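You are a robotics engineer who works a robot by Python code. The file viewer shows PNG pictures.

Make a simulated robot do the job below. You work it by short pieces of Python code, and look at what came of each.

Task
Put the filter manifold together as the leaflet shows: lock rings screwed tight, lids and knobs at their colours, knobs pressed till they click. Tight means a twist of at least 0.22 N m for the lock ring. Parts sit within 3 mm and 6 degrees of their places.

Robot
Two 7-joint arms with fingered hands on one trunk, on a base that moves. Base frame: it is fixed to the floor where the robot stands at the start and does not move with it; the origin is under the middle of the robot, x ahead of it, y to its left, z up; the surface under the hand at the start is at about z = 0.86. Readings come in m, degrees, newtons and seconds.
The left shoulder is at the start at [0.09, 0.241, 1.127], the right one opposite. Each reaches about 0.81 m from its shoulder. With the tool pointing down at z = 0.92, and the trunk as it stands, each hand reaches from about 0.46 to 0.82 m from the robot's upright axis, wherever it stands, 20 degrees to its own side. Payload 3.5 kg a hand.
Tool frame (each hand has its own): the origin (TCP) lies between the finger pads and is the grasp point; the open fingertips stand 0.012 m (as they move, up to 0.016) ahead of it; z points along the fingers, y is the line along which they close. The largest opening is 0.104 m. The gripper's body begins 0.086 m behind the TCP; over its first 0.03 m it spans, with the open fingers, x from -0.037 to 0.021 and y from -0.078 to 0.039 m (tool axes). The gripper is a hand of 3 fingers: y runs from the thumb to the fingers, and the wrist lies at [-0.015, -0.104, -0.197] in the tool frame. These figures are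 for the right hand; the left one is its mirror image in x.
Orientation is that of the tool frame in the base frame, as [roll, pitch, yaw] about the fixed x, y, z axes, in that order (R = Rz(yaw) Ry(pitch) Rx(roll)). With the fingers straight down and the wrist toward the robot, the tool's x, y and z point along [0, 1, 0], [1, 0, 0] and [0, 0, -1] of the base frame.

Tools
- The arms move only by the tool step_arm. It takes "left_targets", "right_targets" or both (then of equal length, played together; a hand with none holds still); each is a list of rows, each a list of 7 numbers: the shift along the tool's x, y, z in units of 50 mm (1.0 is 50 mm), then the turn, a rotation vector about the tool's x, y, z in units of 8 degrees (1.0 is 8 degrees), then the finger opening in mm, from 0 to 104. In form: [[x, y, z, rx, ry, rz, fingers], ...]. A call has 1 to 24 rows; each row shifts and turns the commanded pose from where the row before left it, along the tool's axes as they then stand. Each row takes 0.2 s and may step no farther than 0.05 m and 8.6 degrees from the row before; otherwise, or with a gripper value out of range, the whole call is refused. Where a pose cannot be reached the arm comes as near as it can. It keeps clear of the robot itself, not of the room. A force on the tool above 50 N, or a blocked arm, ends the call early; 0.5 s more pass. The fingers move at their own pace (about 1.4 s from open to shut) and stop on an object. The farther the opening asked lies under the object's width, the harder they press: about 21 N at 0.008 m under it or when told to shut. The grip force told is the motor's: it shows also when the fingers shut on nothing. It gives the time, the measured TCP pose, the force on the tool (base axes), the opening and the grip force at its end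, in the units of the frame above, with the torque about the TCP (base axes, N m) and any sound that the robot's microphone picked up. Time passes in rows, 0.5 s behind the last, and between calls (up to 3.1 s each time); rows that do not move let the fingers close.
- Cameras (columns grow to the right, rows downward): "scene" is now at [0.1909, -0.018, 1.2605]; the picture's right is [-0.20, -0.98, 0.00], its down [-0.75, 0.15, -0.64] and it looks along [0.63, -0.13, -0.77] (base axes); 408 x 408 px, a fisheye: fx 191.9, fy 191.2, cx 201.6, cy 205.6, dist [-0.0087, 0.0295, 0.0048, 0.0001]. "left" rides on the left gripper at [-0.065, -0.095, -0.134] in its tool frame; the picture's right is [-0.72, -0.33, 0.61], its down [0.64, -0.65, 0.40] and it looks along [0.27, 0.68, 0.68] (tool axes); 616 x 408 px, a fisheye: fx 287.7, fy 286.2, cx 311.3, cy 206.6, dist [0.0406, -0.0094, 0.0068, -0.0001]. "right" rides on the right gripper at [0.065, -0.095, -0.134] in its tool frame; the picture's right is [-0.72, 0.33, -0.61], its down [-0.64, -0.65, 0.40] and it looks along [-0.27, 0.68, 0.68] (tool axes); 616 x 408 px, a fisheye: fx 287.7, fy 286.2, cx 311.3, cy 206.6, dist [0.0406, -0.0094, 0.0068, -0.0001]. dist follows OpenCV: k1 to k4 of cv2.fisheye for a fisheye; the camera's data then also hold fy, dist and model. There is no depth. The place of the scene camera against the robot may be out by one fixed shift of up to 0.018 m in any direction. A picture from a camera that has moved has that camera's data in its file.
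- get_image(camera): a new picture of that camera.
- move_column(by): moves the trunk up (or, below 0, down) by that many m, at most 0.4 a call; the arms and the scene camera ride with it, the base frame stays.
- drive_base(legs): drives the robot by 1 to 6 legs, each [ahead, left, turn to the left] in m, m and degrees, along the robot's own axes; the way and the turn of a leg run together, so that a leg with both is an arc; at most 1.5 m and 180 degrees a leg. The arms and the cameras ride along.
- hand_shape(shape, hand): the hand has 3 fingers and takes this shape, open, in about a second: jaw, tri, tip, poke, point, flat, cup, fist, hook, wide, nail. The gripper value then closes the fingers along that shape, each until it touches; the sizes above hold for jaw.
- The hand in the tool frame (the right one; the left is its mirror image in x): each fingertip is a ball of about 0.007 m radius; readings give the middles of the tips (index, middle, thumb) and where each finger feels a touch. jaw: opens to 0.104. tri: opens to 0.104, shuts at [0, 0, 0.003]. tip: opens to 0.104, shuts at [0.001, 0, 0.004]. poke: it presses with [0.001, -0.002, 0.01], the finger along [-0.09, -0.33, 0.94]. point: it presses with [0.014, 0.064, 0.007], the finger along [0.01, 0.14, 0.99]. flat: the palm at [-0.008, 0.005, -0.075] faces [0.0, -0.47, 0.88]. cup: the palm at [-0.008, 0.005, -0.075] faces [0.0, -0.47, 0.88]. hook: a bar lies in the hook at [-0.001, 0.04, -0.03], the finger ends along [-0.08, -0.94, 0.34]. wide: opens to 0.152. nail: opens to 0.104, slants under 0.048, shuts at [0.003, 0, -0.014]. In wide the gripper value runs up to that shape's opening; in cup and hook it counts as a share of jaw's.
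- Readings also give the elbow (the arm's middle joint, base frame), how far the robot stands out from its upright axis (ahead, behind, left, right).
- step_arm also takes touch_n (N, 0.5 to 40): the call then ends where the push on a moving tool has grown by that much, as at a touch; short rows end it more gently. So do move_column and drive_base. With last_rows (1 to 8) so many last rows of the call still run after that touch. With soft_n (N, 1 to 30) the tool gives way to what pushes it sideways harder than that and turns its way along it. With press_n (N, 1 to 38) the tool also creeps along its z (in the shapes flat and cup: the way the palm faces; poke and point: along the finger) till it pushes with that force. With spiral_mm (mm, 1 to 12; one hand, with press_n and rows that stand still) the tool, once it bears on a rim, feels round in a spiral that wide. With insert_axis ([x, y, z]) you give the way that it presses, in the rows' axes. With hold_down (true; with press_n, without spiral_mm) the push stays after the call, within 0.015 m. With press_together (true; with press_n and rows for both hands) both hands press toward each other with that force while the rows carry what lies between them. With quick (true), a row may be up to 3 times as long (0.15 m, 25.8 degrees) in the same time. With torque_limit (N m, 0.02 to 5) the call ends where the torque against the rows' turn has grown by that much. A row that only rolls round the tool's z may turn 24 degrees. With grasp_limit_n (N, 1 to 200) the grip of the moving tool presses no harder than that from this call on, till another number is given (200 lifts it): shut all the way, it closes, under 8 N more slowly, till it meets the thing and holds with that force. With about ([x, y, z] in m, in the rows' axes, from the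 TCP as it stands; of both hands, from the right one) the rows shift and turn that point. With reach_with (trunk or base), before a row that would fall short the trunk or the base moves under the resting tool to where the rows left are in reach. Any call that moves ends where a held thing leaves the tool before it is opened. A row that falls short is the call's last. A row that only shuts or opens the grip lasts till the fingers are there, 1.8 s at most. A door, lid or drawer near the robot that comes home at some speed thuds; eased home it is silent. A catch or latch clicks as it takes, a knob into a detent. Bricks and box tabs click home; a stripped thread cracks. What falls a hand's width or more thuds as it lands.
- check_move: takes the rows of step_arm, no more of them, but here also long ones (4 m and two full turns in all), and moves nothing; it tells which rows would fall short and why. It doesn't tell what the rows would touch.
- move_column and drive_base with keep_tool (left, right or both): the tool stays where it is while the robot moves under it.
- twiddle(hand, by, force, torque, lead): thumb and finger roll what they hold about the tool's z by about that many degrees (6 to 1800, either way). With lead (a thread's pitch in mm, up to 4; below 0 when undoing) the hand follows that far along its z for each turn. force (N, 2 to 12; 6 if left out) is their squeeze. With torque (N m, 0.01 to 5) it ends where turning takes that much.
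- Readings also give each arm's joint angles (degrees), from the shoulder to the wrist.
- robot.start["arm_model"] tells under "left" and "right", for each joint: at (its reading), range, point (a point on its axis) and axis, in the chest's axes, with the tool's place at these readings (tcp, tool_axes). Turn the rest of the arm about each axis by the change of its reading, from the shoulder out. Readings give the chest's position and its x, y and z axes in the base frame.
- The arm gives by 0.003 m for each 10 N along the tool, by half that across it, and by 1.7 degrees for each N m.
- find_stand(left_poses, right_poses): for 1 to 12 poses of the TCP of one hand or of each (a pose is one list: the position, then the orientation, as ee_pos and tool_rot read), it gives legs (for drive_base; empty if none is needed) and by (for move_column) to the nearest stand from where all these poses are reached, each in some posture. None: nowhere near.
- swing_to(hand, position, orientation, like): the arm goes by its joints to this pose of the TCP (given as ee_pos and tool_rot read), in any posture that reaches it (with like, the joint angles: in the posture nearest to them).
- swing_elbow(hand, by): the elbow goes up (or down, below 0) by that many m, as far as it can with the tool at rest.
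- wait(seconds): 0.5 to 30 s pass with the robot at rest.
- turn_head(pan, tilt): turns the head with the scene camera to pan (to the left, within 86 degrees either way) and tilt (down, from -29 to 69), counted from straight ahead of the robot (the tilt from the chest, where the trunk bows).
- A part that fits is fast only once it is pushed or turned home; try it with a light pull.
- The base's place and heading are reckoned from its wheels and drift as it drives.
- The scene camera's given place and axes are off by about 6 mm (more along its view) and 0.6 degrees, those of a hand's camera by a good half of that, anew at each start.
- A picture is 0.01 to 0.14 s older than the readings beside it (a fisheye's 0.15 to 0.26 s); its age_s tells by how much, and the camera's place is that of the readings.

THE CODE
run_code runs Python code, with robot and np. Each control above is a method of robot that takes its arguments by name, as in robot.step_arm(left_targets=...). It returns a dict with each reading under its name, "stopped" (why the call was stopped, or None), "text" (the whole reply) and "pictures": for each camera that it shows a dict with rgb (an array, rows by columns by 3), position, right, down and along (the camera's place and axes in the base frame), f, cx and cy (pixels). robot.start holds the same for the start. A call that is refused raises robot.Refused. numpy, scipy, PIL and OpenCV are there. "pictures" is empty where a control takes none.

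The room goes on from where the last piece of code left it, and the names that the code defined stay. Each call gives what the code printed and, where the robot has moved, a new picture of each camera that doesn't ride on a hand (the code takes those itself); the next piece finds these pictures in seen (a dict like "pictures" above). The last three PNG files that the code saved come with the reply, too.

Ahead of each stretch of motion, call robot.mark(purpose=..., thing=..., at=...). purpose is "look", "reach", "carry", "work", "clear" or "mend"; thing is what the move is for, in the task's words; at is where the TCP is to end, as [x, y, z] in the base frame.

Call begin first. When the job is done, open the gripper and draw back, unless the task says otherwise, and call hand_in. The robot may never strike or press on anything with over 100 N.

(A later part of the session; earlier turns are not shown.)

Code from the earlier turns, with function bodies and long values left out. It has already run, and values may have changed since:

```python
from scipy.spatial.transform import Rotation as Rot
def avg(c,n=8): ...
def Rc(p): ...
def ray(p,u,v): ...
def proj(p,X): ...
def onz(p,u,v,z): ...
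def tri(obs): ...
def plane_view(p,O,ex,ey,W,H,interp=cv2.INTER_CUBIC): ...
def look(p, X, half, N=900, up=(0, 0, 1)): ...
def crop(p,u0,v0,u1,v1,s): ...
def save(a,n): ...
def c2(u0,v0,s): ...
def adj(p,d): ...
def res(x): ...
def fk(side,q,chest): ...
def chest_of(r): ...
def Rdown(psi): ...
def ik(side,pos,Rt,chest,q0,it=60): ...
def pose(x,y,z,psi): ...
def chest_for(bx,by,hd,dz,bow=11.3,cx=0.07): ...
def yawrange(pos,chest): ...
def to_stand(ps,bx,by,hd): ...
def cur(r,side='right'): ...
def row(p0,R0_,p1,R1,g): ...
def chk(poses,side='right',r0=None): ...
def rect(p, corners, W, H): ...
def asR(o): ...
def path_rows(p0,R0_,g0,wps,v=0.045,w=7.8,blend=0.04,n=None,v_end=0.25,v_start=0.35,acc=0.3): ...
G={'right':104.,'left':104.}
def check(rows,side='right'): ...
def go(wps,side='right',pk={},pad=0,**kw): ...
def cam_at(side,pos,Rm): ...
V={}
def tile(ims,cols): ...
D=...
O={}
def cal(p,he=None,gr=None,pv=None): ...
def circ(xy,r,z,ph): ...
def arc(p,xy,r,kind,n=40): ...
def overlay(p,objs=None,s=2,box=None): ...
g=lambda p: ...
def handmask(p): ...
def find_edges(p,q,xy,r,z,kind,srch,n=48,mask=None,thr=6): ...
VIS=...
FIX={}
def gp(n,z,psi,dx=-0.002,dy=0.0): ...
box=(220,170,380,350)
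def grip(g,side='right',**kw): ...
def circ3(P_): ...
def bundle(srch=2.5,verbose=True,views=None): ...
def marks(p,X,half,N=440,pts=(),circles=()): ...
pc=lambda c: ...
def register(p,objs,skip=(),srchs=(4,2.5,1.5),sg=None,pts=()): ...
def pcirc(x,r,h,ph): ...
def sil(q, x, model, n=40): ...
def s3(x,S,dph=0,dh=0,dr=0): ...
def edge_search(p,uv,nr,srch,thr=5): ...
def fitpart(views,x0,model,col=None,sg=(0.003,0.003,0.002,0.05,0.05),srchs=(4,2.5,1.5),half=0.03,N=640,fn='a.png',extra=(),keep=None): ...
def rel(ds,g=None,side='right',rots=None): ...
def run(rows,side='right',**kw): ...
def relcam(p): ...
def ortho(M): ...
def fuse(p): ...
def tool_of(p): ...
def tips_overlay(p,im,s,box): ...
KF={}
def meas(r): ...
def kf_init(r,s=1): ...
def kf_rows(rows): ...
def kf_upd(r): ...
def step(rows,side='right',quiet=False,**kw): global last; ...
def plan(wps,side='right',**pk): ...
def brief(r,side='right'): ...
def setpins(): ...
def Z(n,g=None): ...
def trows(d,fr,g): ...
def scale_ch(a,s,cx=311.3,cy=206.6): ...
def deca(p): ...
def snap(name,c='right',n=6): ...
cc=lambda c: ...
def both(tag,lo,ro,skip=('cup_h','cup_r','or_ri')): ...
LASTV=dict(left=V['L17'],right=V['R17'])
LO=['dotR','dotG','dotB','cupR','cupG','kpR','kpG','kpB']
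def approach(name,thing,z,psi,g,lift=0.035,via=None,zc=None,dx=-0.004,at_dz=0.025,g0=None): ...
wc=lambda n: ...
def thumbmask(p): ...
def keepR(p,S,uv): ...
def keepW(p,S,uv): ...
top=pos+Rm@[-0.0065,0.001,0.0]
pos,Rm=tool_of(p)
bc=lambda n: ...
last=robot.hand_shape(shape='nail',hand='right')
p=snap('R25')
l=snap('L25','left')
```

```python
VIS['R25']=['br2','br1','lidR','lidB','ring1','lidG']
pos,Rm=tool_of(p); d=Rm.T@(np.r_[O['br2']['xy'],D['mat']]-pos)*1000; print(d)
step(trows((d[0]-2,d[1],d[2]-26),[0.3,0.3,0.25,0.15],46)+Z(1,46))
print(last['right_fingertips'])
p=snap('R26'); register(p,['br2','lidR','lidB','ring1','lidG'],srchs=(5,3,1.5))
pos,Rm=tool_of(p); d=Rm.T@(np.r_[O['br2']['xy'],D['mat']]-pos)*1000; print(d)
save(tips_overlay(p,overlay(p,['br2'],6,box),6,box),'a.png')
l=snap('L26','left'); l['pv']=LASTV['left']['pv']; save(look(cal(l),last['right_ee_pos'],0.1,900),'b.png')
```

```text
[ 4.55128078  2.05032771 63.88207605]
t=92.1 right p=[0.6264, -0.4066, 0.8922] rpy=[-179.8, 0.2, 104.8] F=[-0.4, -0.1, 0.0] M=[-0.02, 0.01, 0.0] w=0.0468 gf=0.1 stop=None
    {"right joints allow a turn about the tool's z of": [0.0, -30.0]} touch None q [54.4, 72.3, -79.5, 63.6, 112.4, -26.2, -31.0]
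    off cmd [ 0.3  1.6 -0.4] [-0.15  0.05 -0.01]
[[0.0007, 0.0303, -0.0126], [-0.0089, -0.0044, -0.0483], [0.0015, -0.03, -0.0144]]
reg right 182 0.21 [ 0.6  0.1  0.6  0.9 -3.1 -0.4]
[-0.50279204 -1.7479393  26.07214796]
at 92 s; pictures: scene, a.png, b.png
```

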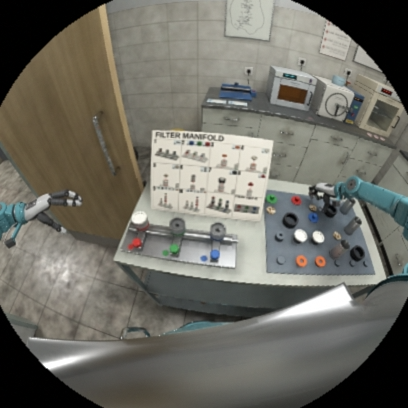

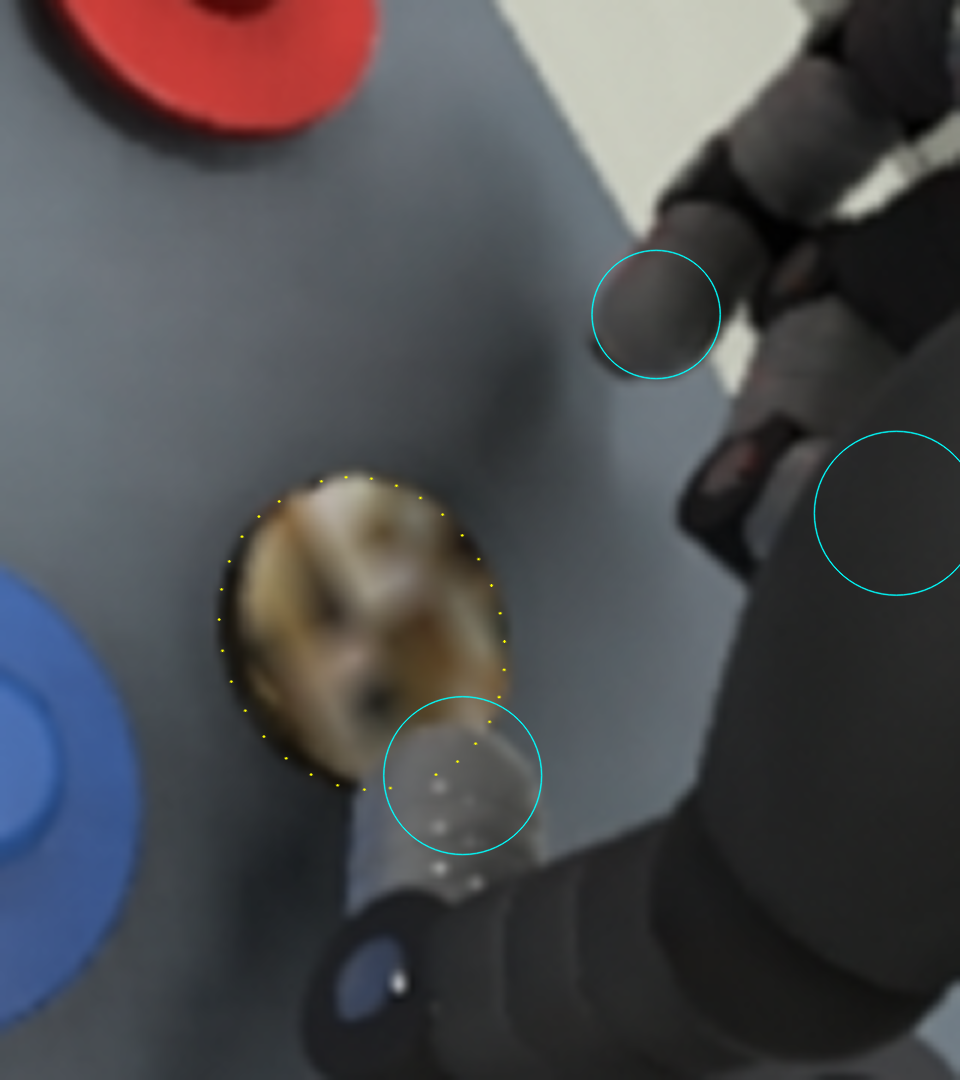

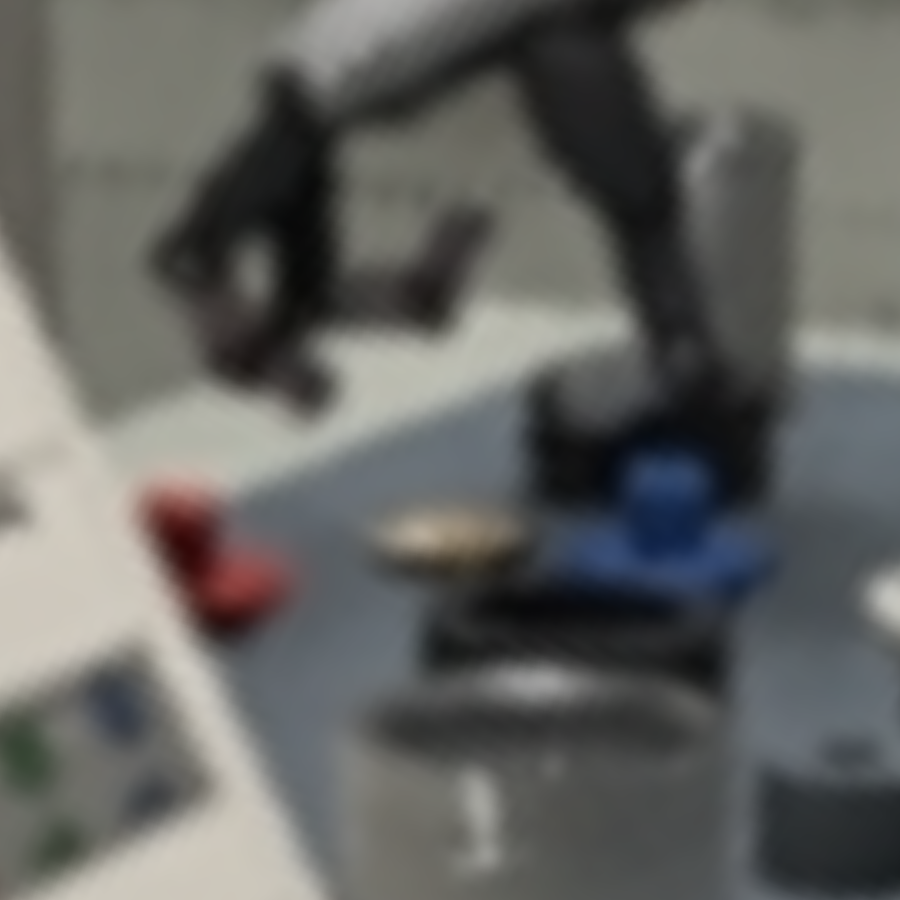

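```python
def relpath(d,dpsi,fr,g):
    # world shift d and yaw dpsi, split by fractions, from the commanded pose
    p,Rm=KF['p'].copy(),KF['R']; rows=[]
    for i,f in enumerate(fr):
        R1=Rot.from_euler('z',dpsi*f,degrees=True).as_matrix()@Rm; p1=p+np.asarray(d)*f
        rows.append(row(p,Rm,p1,R1,g[i] if hasattr(g,'__len__') else g)); p,Rm=p1,R1
    return rows
t=gp('br2',D['mat']-0.0025,27,0.0013,0); d=t-pos; print(d)
run(relpath(d,12,[0.4,0.3,0.2,0.1],46))
step(Z(5,46),press_n=3)
p=snap('R27'); register(p,['br2','lidR','lidB','ring1','lidG'],srchs=(5,3,1.5))
pos,Rm=tool_of(p); d=Rm.T@(np.r_[O['br2']['xy'],D['mat']]-pos)*1000; print(d,last['right_fingertips'])
save(tips_overlay(p,overlay(p,['br2'],6,box),6,box),'a.png')
```

```text
[-0.0009767  -0.00220695 -0.02856742]
t=93.2 right p=[0.6254, -0.4084, 0.8641] rpy=[-179.8, 0.2, 116.7] F=[-0.1, -0.5, 0.2] M=[0.01, -0.02, 0.01] w=0.0463 gf=0.0 stop=None
    {"right joints allow a turn about the tool's z of": [10.0, -10.0]} touch None q [47.4, 64.8, -68.7, 48.4, 127.4, -36.7, -62.2]
    off cmd [-0.3  1.   0.5] [-0.12 -0.02 -0.15]
t=94.4 right p=[0.6262, -0.4093, 0.8594] rpy=[-179.9, 0.2, 116.6] F=[-0.04, -0.09, 0.92] M=[0.0, 0.0, -0.05] w=0.0463 gf=0.0 stop=None
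    {"right joints allow a turn about the tool's z of": [10.0, -10.0]} touch [[0.0048, 0.0268, -0.0059], None, [-0.0025, -0.0266, -0.006]] q [47.0, 63.7, -68.1, 46.8, 127.8, -36.8, -63.3]
reg right 163 0.21 [ 0.3  1.   0.6 -0.4 -1.  -0.2]
[ 0.24083601  0.23823336 -6.44285899] [[0.0005, 0.0307, -0.0136], [-0.0088, -0.0043, -0.047], [0.0016, -0.0314, -0.0149]]
at 94 s; pictures: scene, a.png
```

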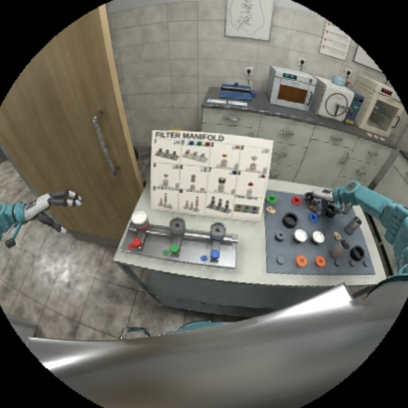

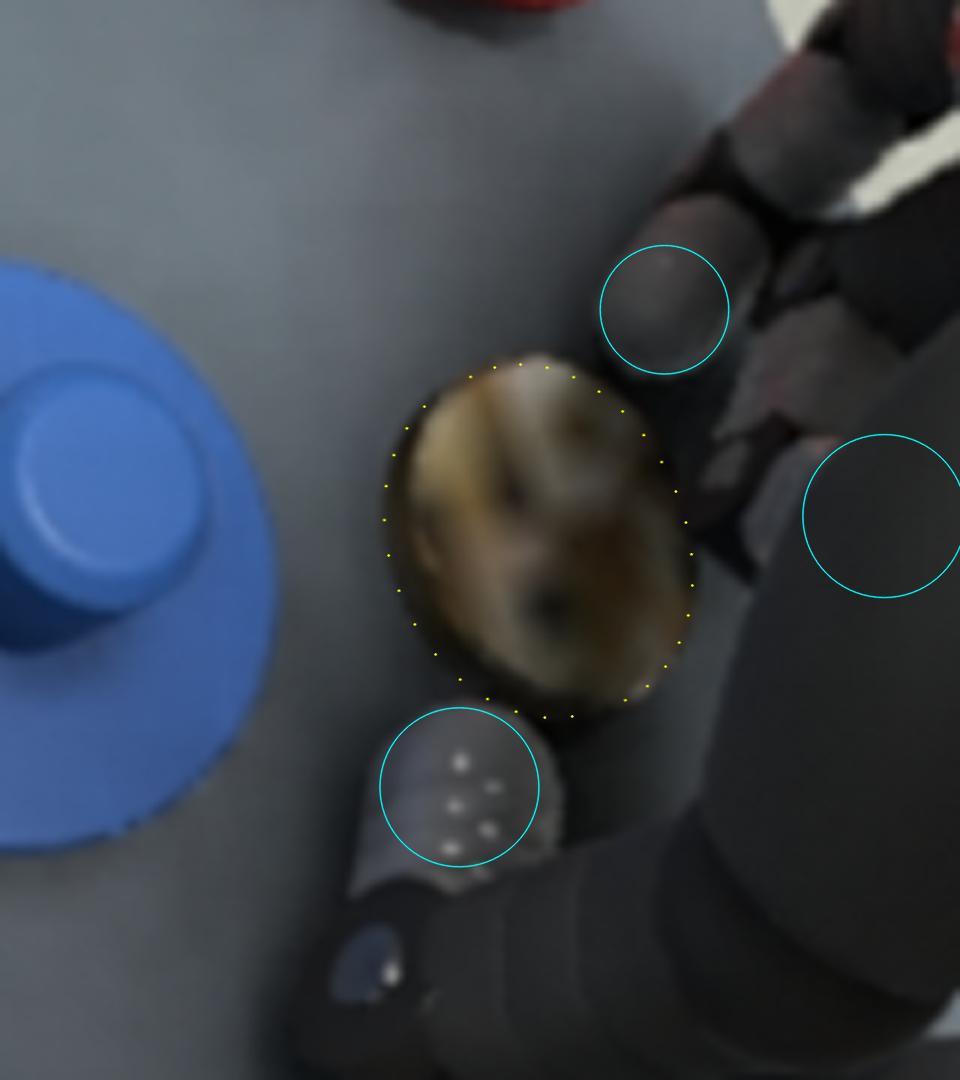

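```python
step(Z(1,0),press_n=3,grasp_limit_n=5); print(last['right_fingertips'])
p=snap('R28'); a=crop(p,*box,4)
robot.mark(purpose='carry',thing='brass disc',at=[0.53,0.272,0.956])
step(rel([(0,0,0.008)]*3)); print(last['right_fingertips'])
p=snap('R29'); p['pv']=V['R27']['pv'].copy(); b=crop(p,*box,4)
save(tile([a,b],2),'a.png')
l=snap('L29','left'); l['pv']=LASTV['left']['pv']; save(look(cal(l),last['right_ee_pos'],0.1,900),'b.png')
```

```text
t=95.2 right p=[0.627, -0.4083, 0.8593] rpy=[-179.9, 0.2, 116.6] F=[0.9, 0.8, 2.1] M=[0.06, -0.05, -0.03] w=0.0356 gf=2.9 stop=None
    {"right joints allow a turn about the tool's z of": [10.0, -10.0]} touch [[0.0058, 0.0192, -0.0099], None, [0.0008, -0.0177, -0.0132]] q [46.9, 63.7, -68.1, 46.8, 127.8, -36.8, -63.4]
[[0.0025, 0.0237, -0.0138], [-0.0088, -0.0043, -0.047], [0.0017, -0.025, -0.0153]]
t=96.3 right p=[0.6245, -0.4068, 0.8695] rpy=[-179.8, 0.2, 116.6] F=[-0.5, -0.3, -0.2] M=[-0.01, 0.01, 0.02] w=0.0215 gf=0.0 stop=stopped in row 3 (right hand): the held thing left the tool; the commanded pose is now the measured one
    {"right joints allow a turn about the tool's z of": [10.0, -10.0]} touch None q [47.4, 65.8, -68.4, 50.2, 126.1, -36.5, -60.5]
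[[0.003, 0.0165, -0.0144], [-0.0088, -0.0043, -0.047], [0.0016, -0.0189, -0.0153]]
at 97 s; pictures: scene, a.png, b.png
```

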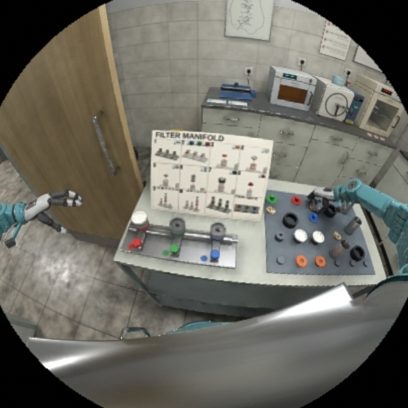

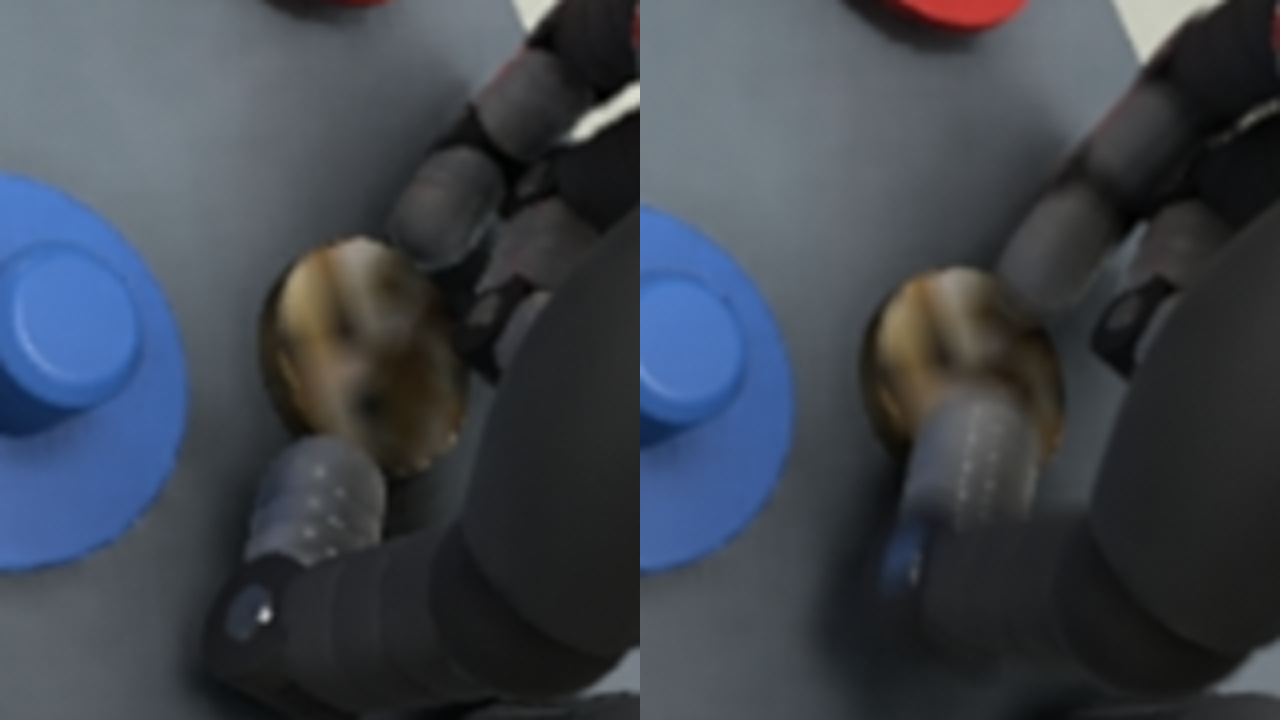

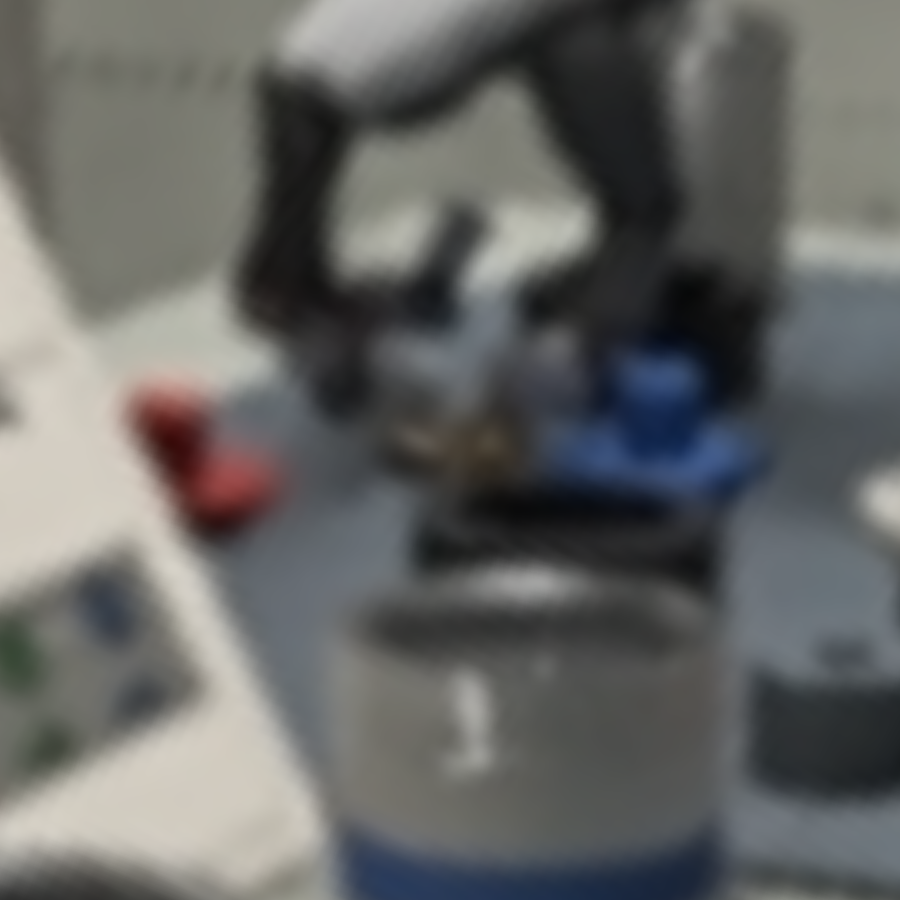

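```python
robot.mark(purpose='mend',thing='brass disc',at=[0.626,-0.409,0.859])
grip(46); print(last['right_fingertips'])
p=snap('R30'); register(p,['lidR','lidB','ring1','lidG'],srchs=(5,3,1.5)); pos,Rm=tool_of(p)
BR=[(0.0178,0.0042,'far'),(0.0178,0,'near')]
x=fitpart([p],np.r_[O['br2']['xy'],D['mat'],0,0],BR,None,sg=(0.003,0.003,0.0003,0.003,0.003),N=900,half=0.035)
print(O['br2']['xy'],'in tool',Rm.T@(x[:3]-pos)*1000)
```

```text
t=98.1 right p=[0.6244, -0.4071, 0.8697] rpy=[-179.8, 0.2, 116.6] F=[0.25, 0.07, -0.05] M=[0.01, -0.02, 0.01] w=0.0447 gf=0.1 stop=None
    {"right joints allow a turn about the tool's z of": [10.0, -10.0]} touch None q [47.4, 65.8, -68.4, 50.2, 126.1, -36.5, -60.5]
    off cmd [-0.2 -0.2  0.1] [ 0. -0. -0.]
[[0.0011, 0.0297, -0.014], [-0.0088, -0.0043, -0.047], [0.0012, -0.031, -0.0153]]
reg right 156 0.18 [ 0.2 -0.2 -0.   0.2 -1.6 -1. ]
fit [ 0.6256 -0.4076  0.8666] tilt [ 0. -0.] sd [0.3 0.2 0.3] [0.2 0.2] [35]
[ 0.62690254 -0.40674146] in tool [-0.40375134 -0.26376687  3.16099905]
at 98 s; pictures: scene, a.png
```

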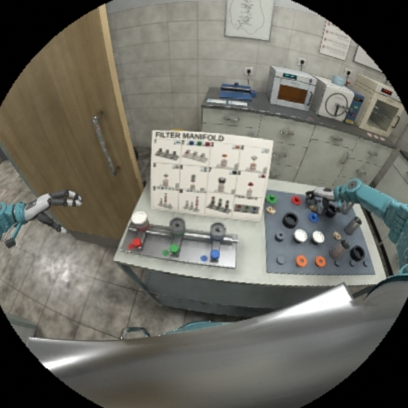

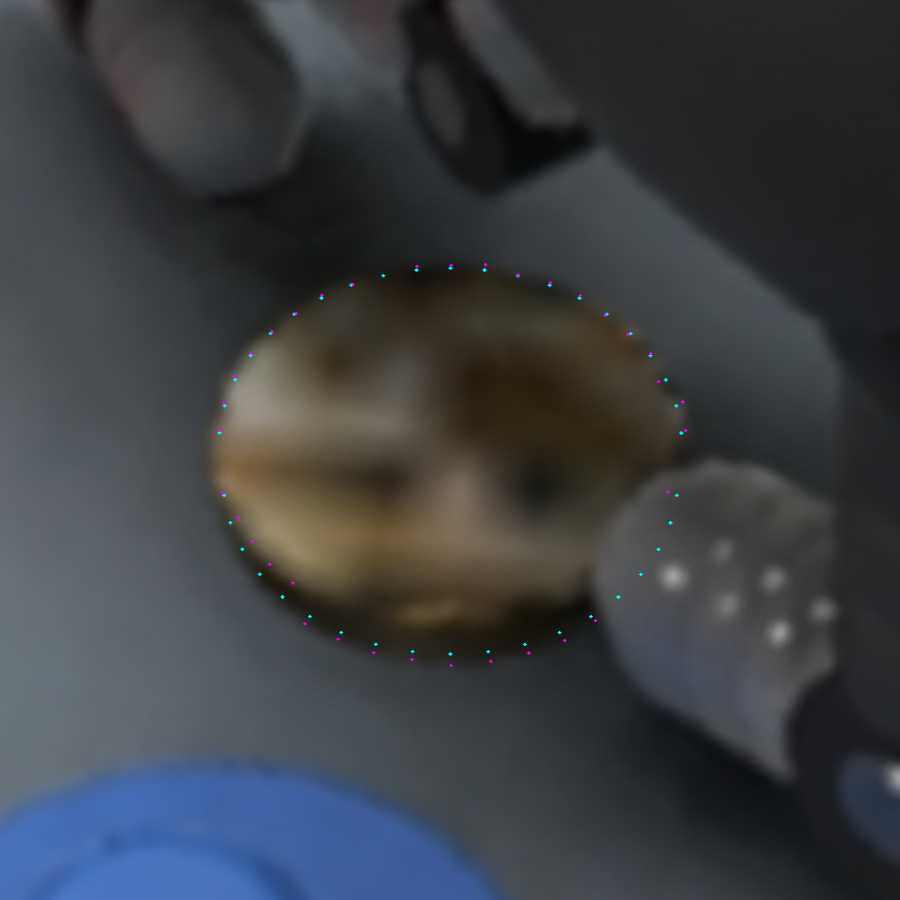

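```python
step(trows((-2.4,0.0,8.0),[0.7,0.3],46),quiet=True)
step(Z(7,46),press_n=3); print(last['right_fingertips'])
step(Z(8,0),press_n=3,grasp_limit_n=6); print(last['right_fingertips'])
p=snap('R31'); register(p,['lidR','lidB','ring1','lidG'],srchs=(5,3,1.5)); pos,Rm=tool_of(p)
BR=[(0.0178,0.0048,'far'),(0.0178,0,'near')]
x=fitpart([p],np.r_[x[:2],D['mat'],0,0],BR,None,sg=(0.003,0.003,0.001,0.05,0.05),N=900,half=0.035)
print('in tool',Rm.T@(x[:3]-pos)*1000)
```

```text
t=100.5 right p=[0.627, -0.4129, 0.8586] rpy=[-179.7, 0.2, 116.6] F=[-0.11, -0.27, 2.39] M=[0.02, 0.0, -0.02] w=0.0451 gf=0.0 stop=None
    {"right joints allow a turn about the tool's z of": [10.0, -10.0]} touch [[0.005, 0.0261, -0.0073], None, [-0.0024, -0.0245, -0.0062]] q [46.8, 63.1, -67.0, 45.4, 127.2, -37.8, -63.8]
[[0.0011, 0.0297, -0.014], [-0.0088, -0.0043, -0.047], [0.0015, -0.0296, -0.0143]]
t=103.0 right p=[0.6268, -0.4125, 0.8582] rpy=[-179.8, 0.3, 116.6] F=[-0.07, -0.03, 2.8] M=[0.02, -0.04, -0.01] w=0.0305 gf=6.4 stop=None
    {"right joints allow a turn about the tool's z of": [10.0, -10.0]} touch [[0.004, 0.0182, -0.0125], None, [0.0029, -0.0177, -0.0119]] q [46.6, 63.1, -66.8, 45.4, 127.3, -37.7, -63.9]
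[[0.002, 0.0219, -0.0137], [-0.0088, -0.0034, -0.0583], [0.0025, -0.0241, -0.0148]]
reg right 157 0.19 [ 0.1  1.3  0.6  1.2 -1.3  0.1]
fit [ 0.6254 -0.406   0.8664] tilt [-0.4 -1.5] sd [0.7 0.1 0.7] [1.2 1. ] [34]
in tool [ 4.01725683 -0.30070915 -7.47504188]
at 103 s; pictures: scene, a.png
```

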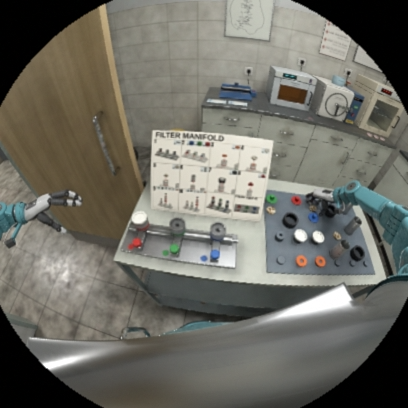

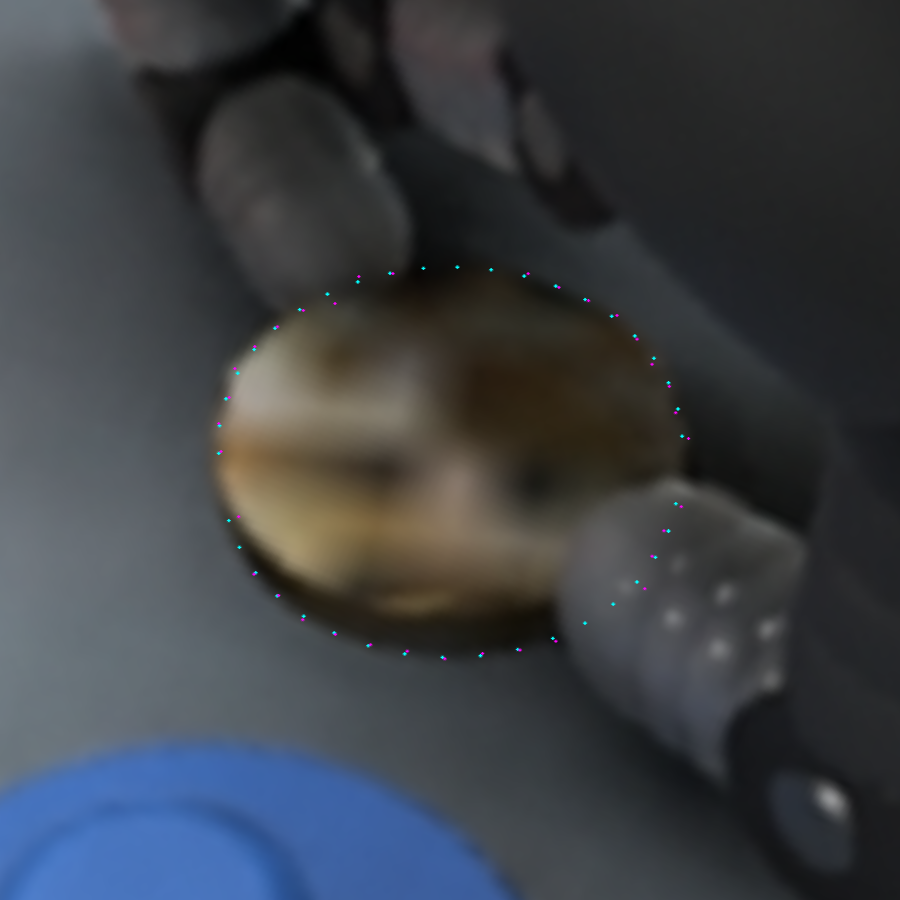

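```python
robot.mark(purpose='carry',thing='brass disc',at=[0.53,0.272,0.956])
step(rel([(0,0,0.004),(0,0,0.008),(0,0,0.008)])); print(last['right_fingertips'])
p=snap('R32'); register(p,['lidR','lidB','ring1','lidG'],srchs=(5,3,1.5)); pos,Rm=tool_of(p)
x=fitpart([p],np.r_[pos+Rm@[0.004,0,-0.0075],0,0],BR,None,sg=(0.003,0.003,0.002,0.1,0.1),N=900,half=0.035)
print('in tool',Rm.T@(x[:3]-pos)*1000)
```

```text
t=104.0 right p=[0.6253, -0.4114, 0.8776] rpy=[-179.6, 0.3, 116.5] F=[-0.5, 0.4, 0.3] M=[0.01, 0.01, 0.0] w=0.0311 gf=3.5 stop=None
    {"right joints allow a turn about the tool's z of": [10.0, -10.0]} touch [[0.0035, 0.0172, -0.0118], None, [0.0051, -0.0183, -0.0085]] q [47.9, 66.6, -67.7, 50.8, 124.8, -37.5, -59.3]
    off cmd [-1.   0.4  0.4] [-0.06  0.12 -0.04]
[[0.002, 0.0219, -0.0137], [-0.0084, -0.0028, -0.0554], [0.0025, -0.0241, -0.0148]]
reg right 158 0.19 [ 0.6  1.5 -2.1  0.3 -2.1 -0.1]
fit [ 0.6271 -0.4056  0.8809] tilt [3.2 3.3] sd [0.8 0.2 0.9] [1.1 1. ] [37]
in tool [ 3.25024108  1.99136316 -4.61602032]
at 104 s; pictures: scene, a.png
```

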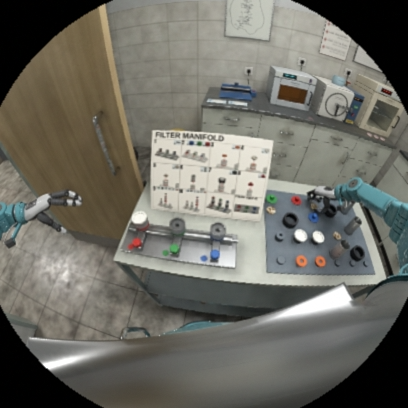

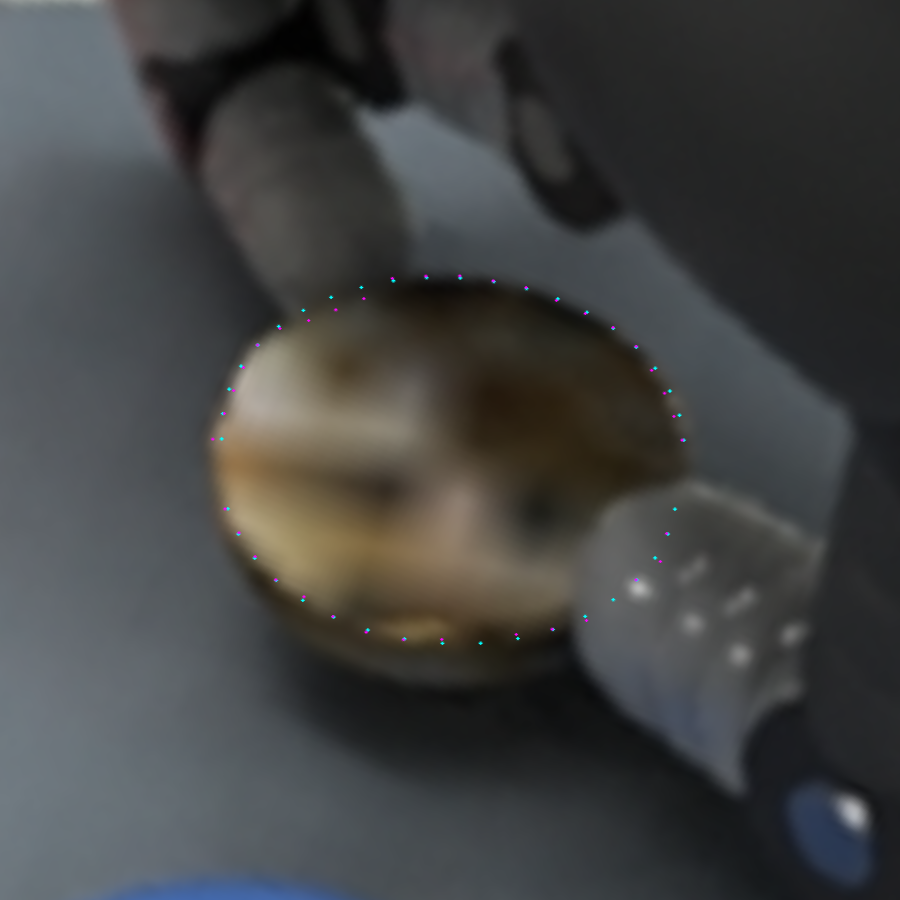

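```python
last=robot.wait(seconds=1.0); brief(last); print(last['right_fingertips'])
old=V['R32']; p=snap('R33'); register(p,['lidR','lidB','ring1','lidG'],srchs=(5,3,1.5)); pos,Rm=tool_of(p)
x=fitpart([p],np.r_[pos+Rm@[0.005,0,-0.005],0,0.1],BR,None,sg=(0.003,0.003,0.002,0.15,0.15),N=640,half=0.03,keep=lambda p,S,uv:np.linalg.norm(uv-proj(cal(p),pos+Rm@p['rd']['right_fingertips'][2]),axis=1)>18)
print('in tool',Rm.T@(x[:3]-pos)*1000)
b2=(280,230,350,310); save(tile([crop(v,*b2,8) for v in (V['R31'],old,p)],3),'b.png')
l=snap('L33','left'); l['pv']=LASTV['left']['pv']; save(look(cal(l),pos+[0,0,0.01],0.06,700),'c.png')
```

```text
t=105.0 right p=[0.6257, -0.4112, 0.8776] rpy=[-179.7, 0.3, 116.5] F=[0.21, 0.21, -0.41] M=[0.01, 0.05, 0.01] w=0.0308 gf=3.6 stop=None
    {} touch [[0.0033, 0.0168, -0.0117], None, [0.0053, -0.0195, -0.0088]] q [47.9, 66.5, -67.7, 50.7, 124.9, -37.5, -59.4]
[[0.002, 0.0219, -0.0137], [-0.0087, -0.0043, -0.0543], [0.0025, -0.0241, -0.0148]]
reg right 158 0.19 [ 0.4  0.5  0.1  1.  -2.5  0.1]
fit [ 0.6252 -0.4064  0.8829] tilt [ 0.5 -3.3] sd [0.9 0.2 1. ] [1.5 1.1] [29]
in tool [ 4.17346686  0.10194518 -4.41985523]
at 105 s; pictures: scene, a.png, b.png, c.png
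```

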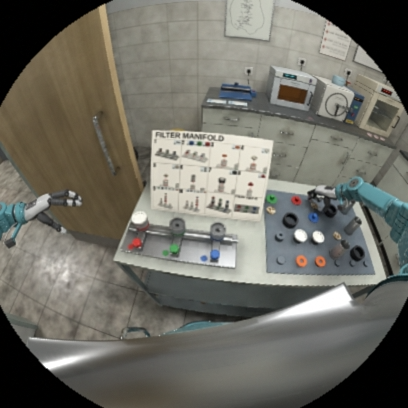

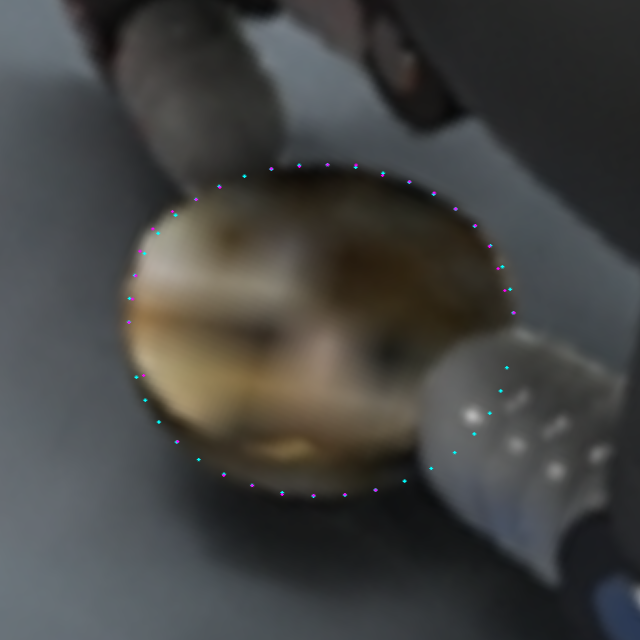

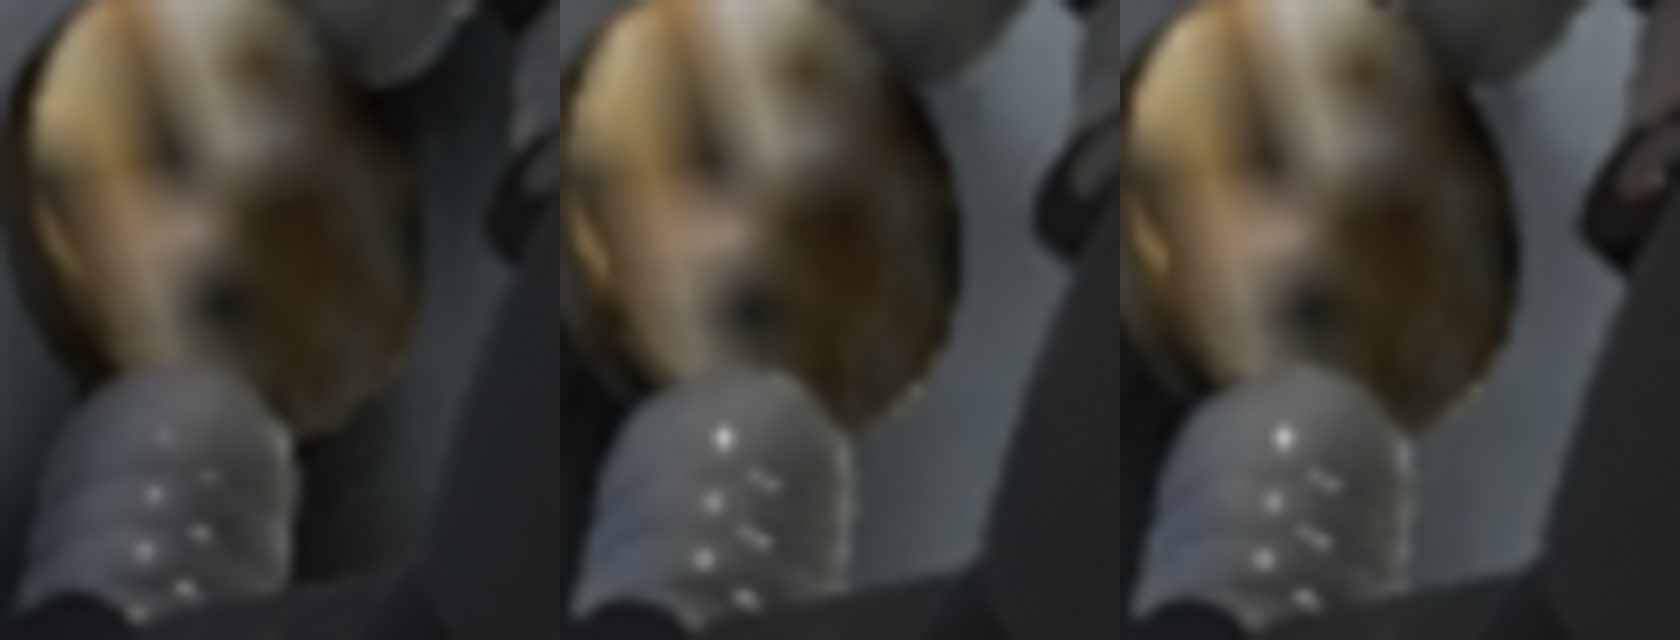

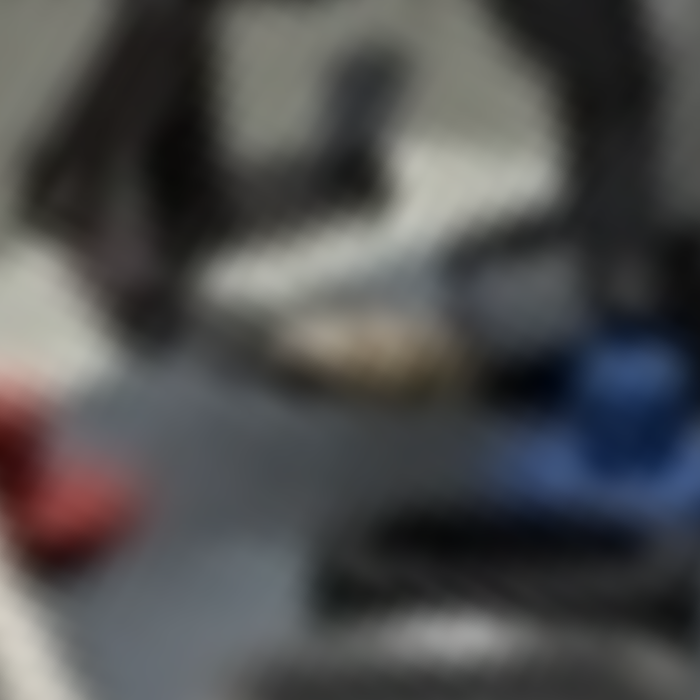

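```python
SOFT=dict(v=0.042,w=7,blend=0.07,v_start=0.2,acc=0.2,v_end=0.15)
p0=KF['p']; t=gp('cupR',0.967,35,0.004,0)
rows,ps_=plan([(p0+[-0.02,0.03,0.05],27,0),((0.52,-0.2,0.96),30,0),((0.50,-0.05,0.985),33,0),(t+[-0.003,-0.025,0.02],35,0),(t,35,0)],**SOFT); print(len(rows)); print(np.array([q[0] for q in ps_]).round(3))
robot.mark(purpose='carry',thing='brass disc',at=(t-[0,0,0.012]).tolist())
run(rows+Z(min(2,24-len(rows)))); print(t,last['right_fingertips'])
p,l=both('34',LO,['dotR','cupR','kpR']); pos,Rm=tool_of(p)
def keepB(p,S,uv):
    if p['cam']!='right': return np.ones(len(uv),bool)
    pos,Rm=tool_of(p); return np.linalg.norm(uv-proj(cal(p),pos+Rm@p['rd']['right_fingertips'][2]),axis=1)>18
wtop=lambda c:[(O['cup'+c]['xy'],0.0245,0.9615),(O['cup'+c]['xy'],0.0187,0.9615)]
x=fitpart([p,l],np.r_[pos+Rm@[0.004,0,-0.0044],0,-0.04],BR,None,sg=(0.003,0.003,0.002,0.1,0.1),half=0.04,keep=keepB,extra=wtop('R'))
print('need',(O['cupR']['xy']-x[:2])*1000,'in tool',Rm.T@(x[:3]-pos)*1000)
```

```text
22
[[ 0.623 -0.408  0.885]
 [ 0.618 -0.4    0.898]
 [ 0.609 -0.384  0.915]
 [ 0.595 -0.357  0.929]
 [ 0.577 -0.321  0.939]
 [ 0.56  -0.284  0.945]
 [ 0.543 -0.247  0.952]
 [ 0.528 -0.209  0.958]
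 [ 0.518 -0.169  0.965]
 [ 0.511 -0.129  0.972]
 [ 0.506 -0.088  0.978]
 [ 0.504 -0.047  0.982]
 [ 0.505 -0.006  0.985]
 [ 0.509  0.036  0.986]
 [ 0.513  0.077  0.986]
 [ 0.517  0.118  0.986]
 [ 0.522  0.159  0.986]
 [ 0.526  0.199  0.986]
 [ 0.529  0.229  0.984]
 [ 0.531  0.251  0.979]
 [ 0.533  0.263  0.971]
 [ 0.533  0.268  0.967]]
t=109.9 right p=[0.5328, 0.2676, 0.9673] rpy=[-180.0, -0.1, 125.3] F=[0.0, 0.0, -0.45] M=[-0.03, 0.0, 0.0] w=0.0283 gf=3.2 stop=None
    {"right joints allow a turn about the tool's z of": [60.0, -80.0]} touch [[0.0053, 0.0173, -0.0071], None, [0.0049, -0.0187, -0.0081]] q [66.2, -0.8, -79.9, 77.8, 31.7, -70.1, 54.1]
    off cmd [-1.3 -0.4  0.6] [0.06 0.07 0.32]
[0.53338063 0.26826649 0.967     ] [[0.002, 0.0214, -0.014], [-0.0087, -0.0043, -0.0543], [0.0018, -0.0246, -0.014]]
reg left 277 0.19 [-0.3  0.4  0.  -0.6 -0.4 -0.8]
reg right 94 0.17 [-0.4  1.4  0.1  0.7  1.2  1.2]
fit [0.5284 0.2748 0.9709] tilt [3.9 1.9] sd [0.2 0.1 0.2] [0.7 0.6] [32, 36]
need [ 2.72487704 -3.29156898] in tool [ 5.99980935 -0.5078187  -3.23221616]
at 110 s; pictures: scene, a.png
```

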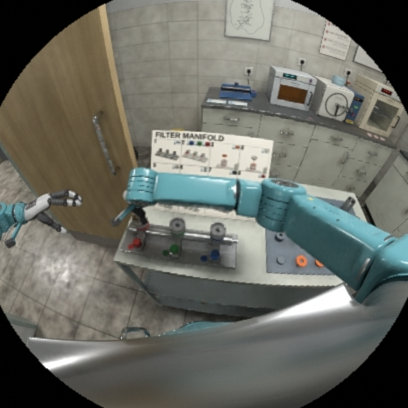

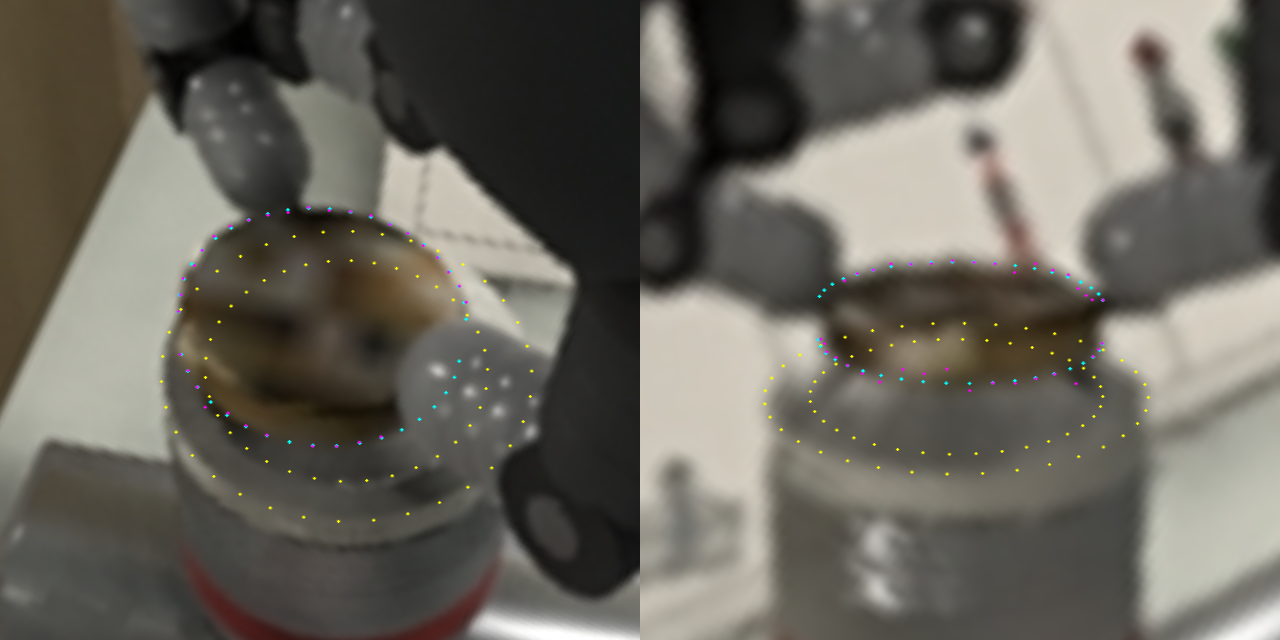

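```python
step(rel([(0.002,-0.0024,-0.003),(0.0007,-0.0009,-0.003)]))
p,l=both('35',LO,['dotR','cupR','kpR']); pos,Rm=tool_of(p)
x=fitpart([p,l],np.r_[pos+Rm@[0.006,-0.0005,-0.003],x[3:]],BR,None,sg=(0.003,0.003,0.002,0.1,0.1),half=0.04,keep=keepB,extra=wtop('R'))
print('need',(O['cupR']['xy']-x[:2])*1000,'in tool',Rm.T@(x[:3]-pos)*1000)
```

```text
t=110.6 right p=[0.5345, 0.2642, 0.962] rpy=[-180.0, 0.0, 125.3] F=[-0.2, 0.0, -0.6] M=[-0.02, -0.02, 0.01] w=0.0283 gf=3.4 stop=None
    {"right joints allow a turn about the tool's z of": [60.0, -80.0]} touch [[0.0052, 0.0169, -0.0068], None, [0.0046, -0.0187, -0.0076]] q [65.7, -0.2, -80.1, 77.6, 31.3, -69.2, 53.9]
    off cmd [-0.2 -0.3  0.4] [-0.02 -0.06  0.18]
reg left 272 0.2 [-0.3  0.3  0.1 -0.8 -0.5 -0.9]
reg right 96 0.17 [0.2 1.5 1.7 1.7 0.1 1.5]
fit [0.5303 0.2724 0.9674] tilt [5.  2.1] sd [0.2 0.1 0.2] [0.7 0.6] [31, 39]
need [ 0.81680428 -0.8397019 ] in tool [ 6.323156   -1.12087135 -3.99064135]
at 111 s; pictures: scene, a.png
```

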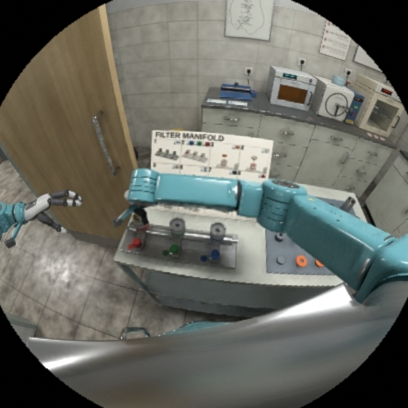

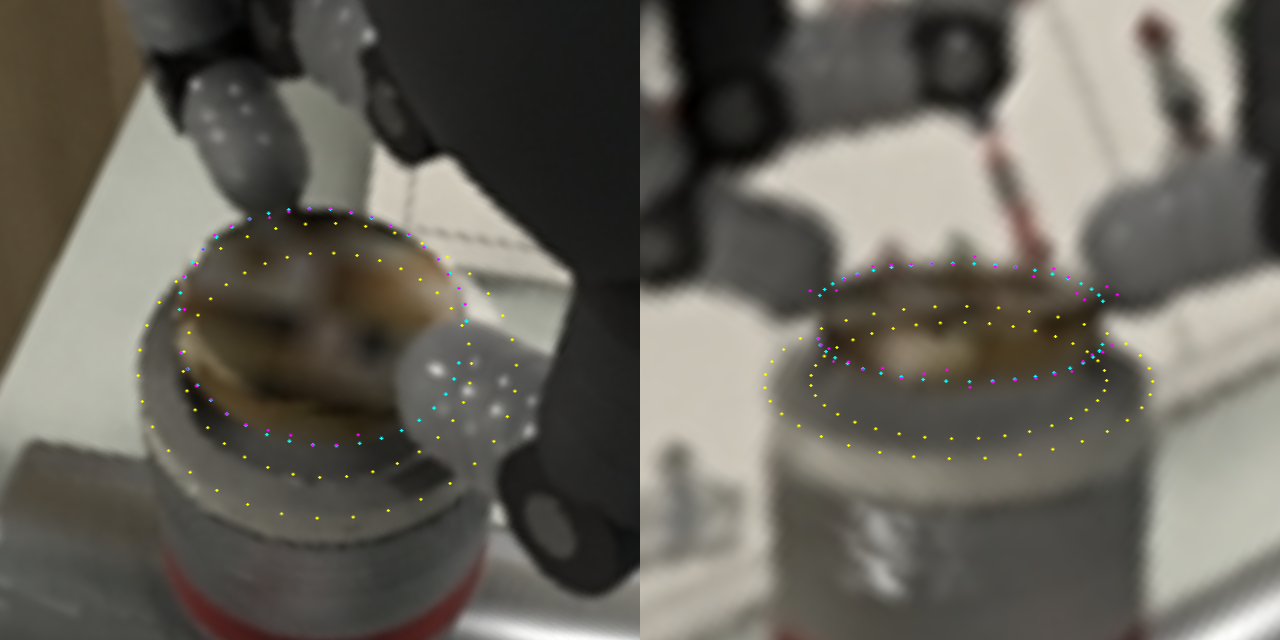

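```python
step(rel([(0.0002,-0.0001,-0.002),(0,0,-0.0015),(0,0,-0.0015),(0,0,-0.0015),(0,0,0)]),touch_n=1.5)
p,l=both('36',LO,['dotR','cupR','kpR']); pos,Rm=tool_of(p)
x=fitpart([p,l],np.r_[pos+Rm@[0.006,-0.0005,-0.003],x[3:]],BR[:1],None,sg=(0.003,0.003,0.002,0.1,0.1),half=0.04,keep=keepB,extra=wtop('R'))
print('need',(O['cupR']['xy']-x[:2])*1000,'in tool',Rm.T@(x[:3]-pos)*1000)
```

```text
t=112.2 right p=[0.5364, 0.2654, 0.9558] rpy=[179.9, -0.1, 125.3] F=[0.4, 0.0, -0.3] M=[0.02, -0.01, -0.01] w=0.0287 gf=3.2 stop=stopped in row 5 (right hand): the force on the tool changed by as much as was asked; the commanded pose now lies on the row's line, as far along as the tool got
    {"right joints allow a turn about the tool's z of": [60.0, -80.0]} touch [[0.005, 0.0174, -0.0065], None, [0.0068, -0.0189, -0.0085]] q [65.2, -0.4, -80.2, 76.8, 30.9, -68.4, 53.7]
reg left 273 0.2 [-0.2  0.3  0.  -0.8 -0.4 -0.9]
reg right 98 0.15 [-0.4  0.7  0.1  0.1  0.5  0.1]
fit [0.5316 0.2713 0.9603] tilt [0.1 2.7] sd [0.6 0.2 0.4] [1.7 1.8] [20, 19]
need [-0.51320281  0.22591952] in tool [ 6.11124582 -0.58554059 -4.11713672]
at 112 s; pictures: scene, a.png
```

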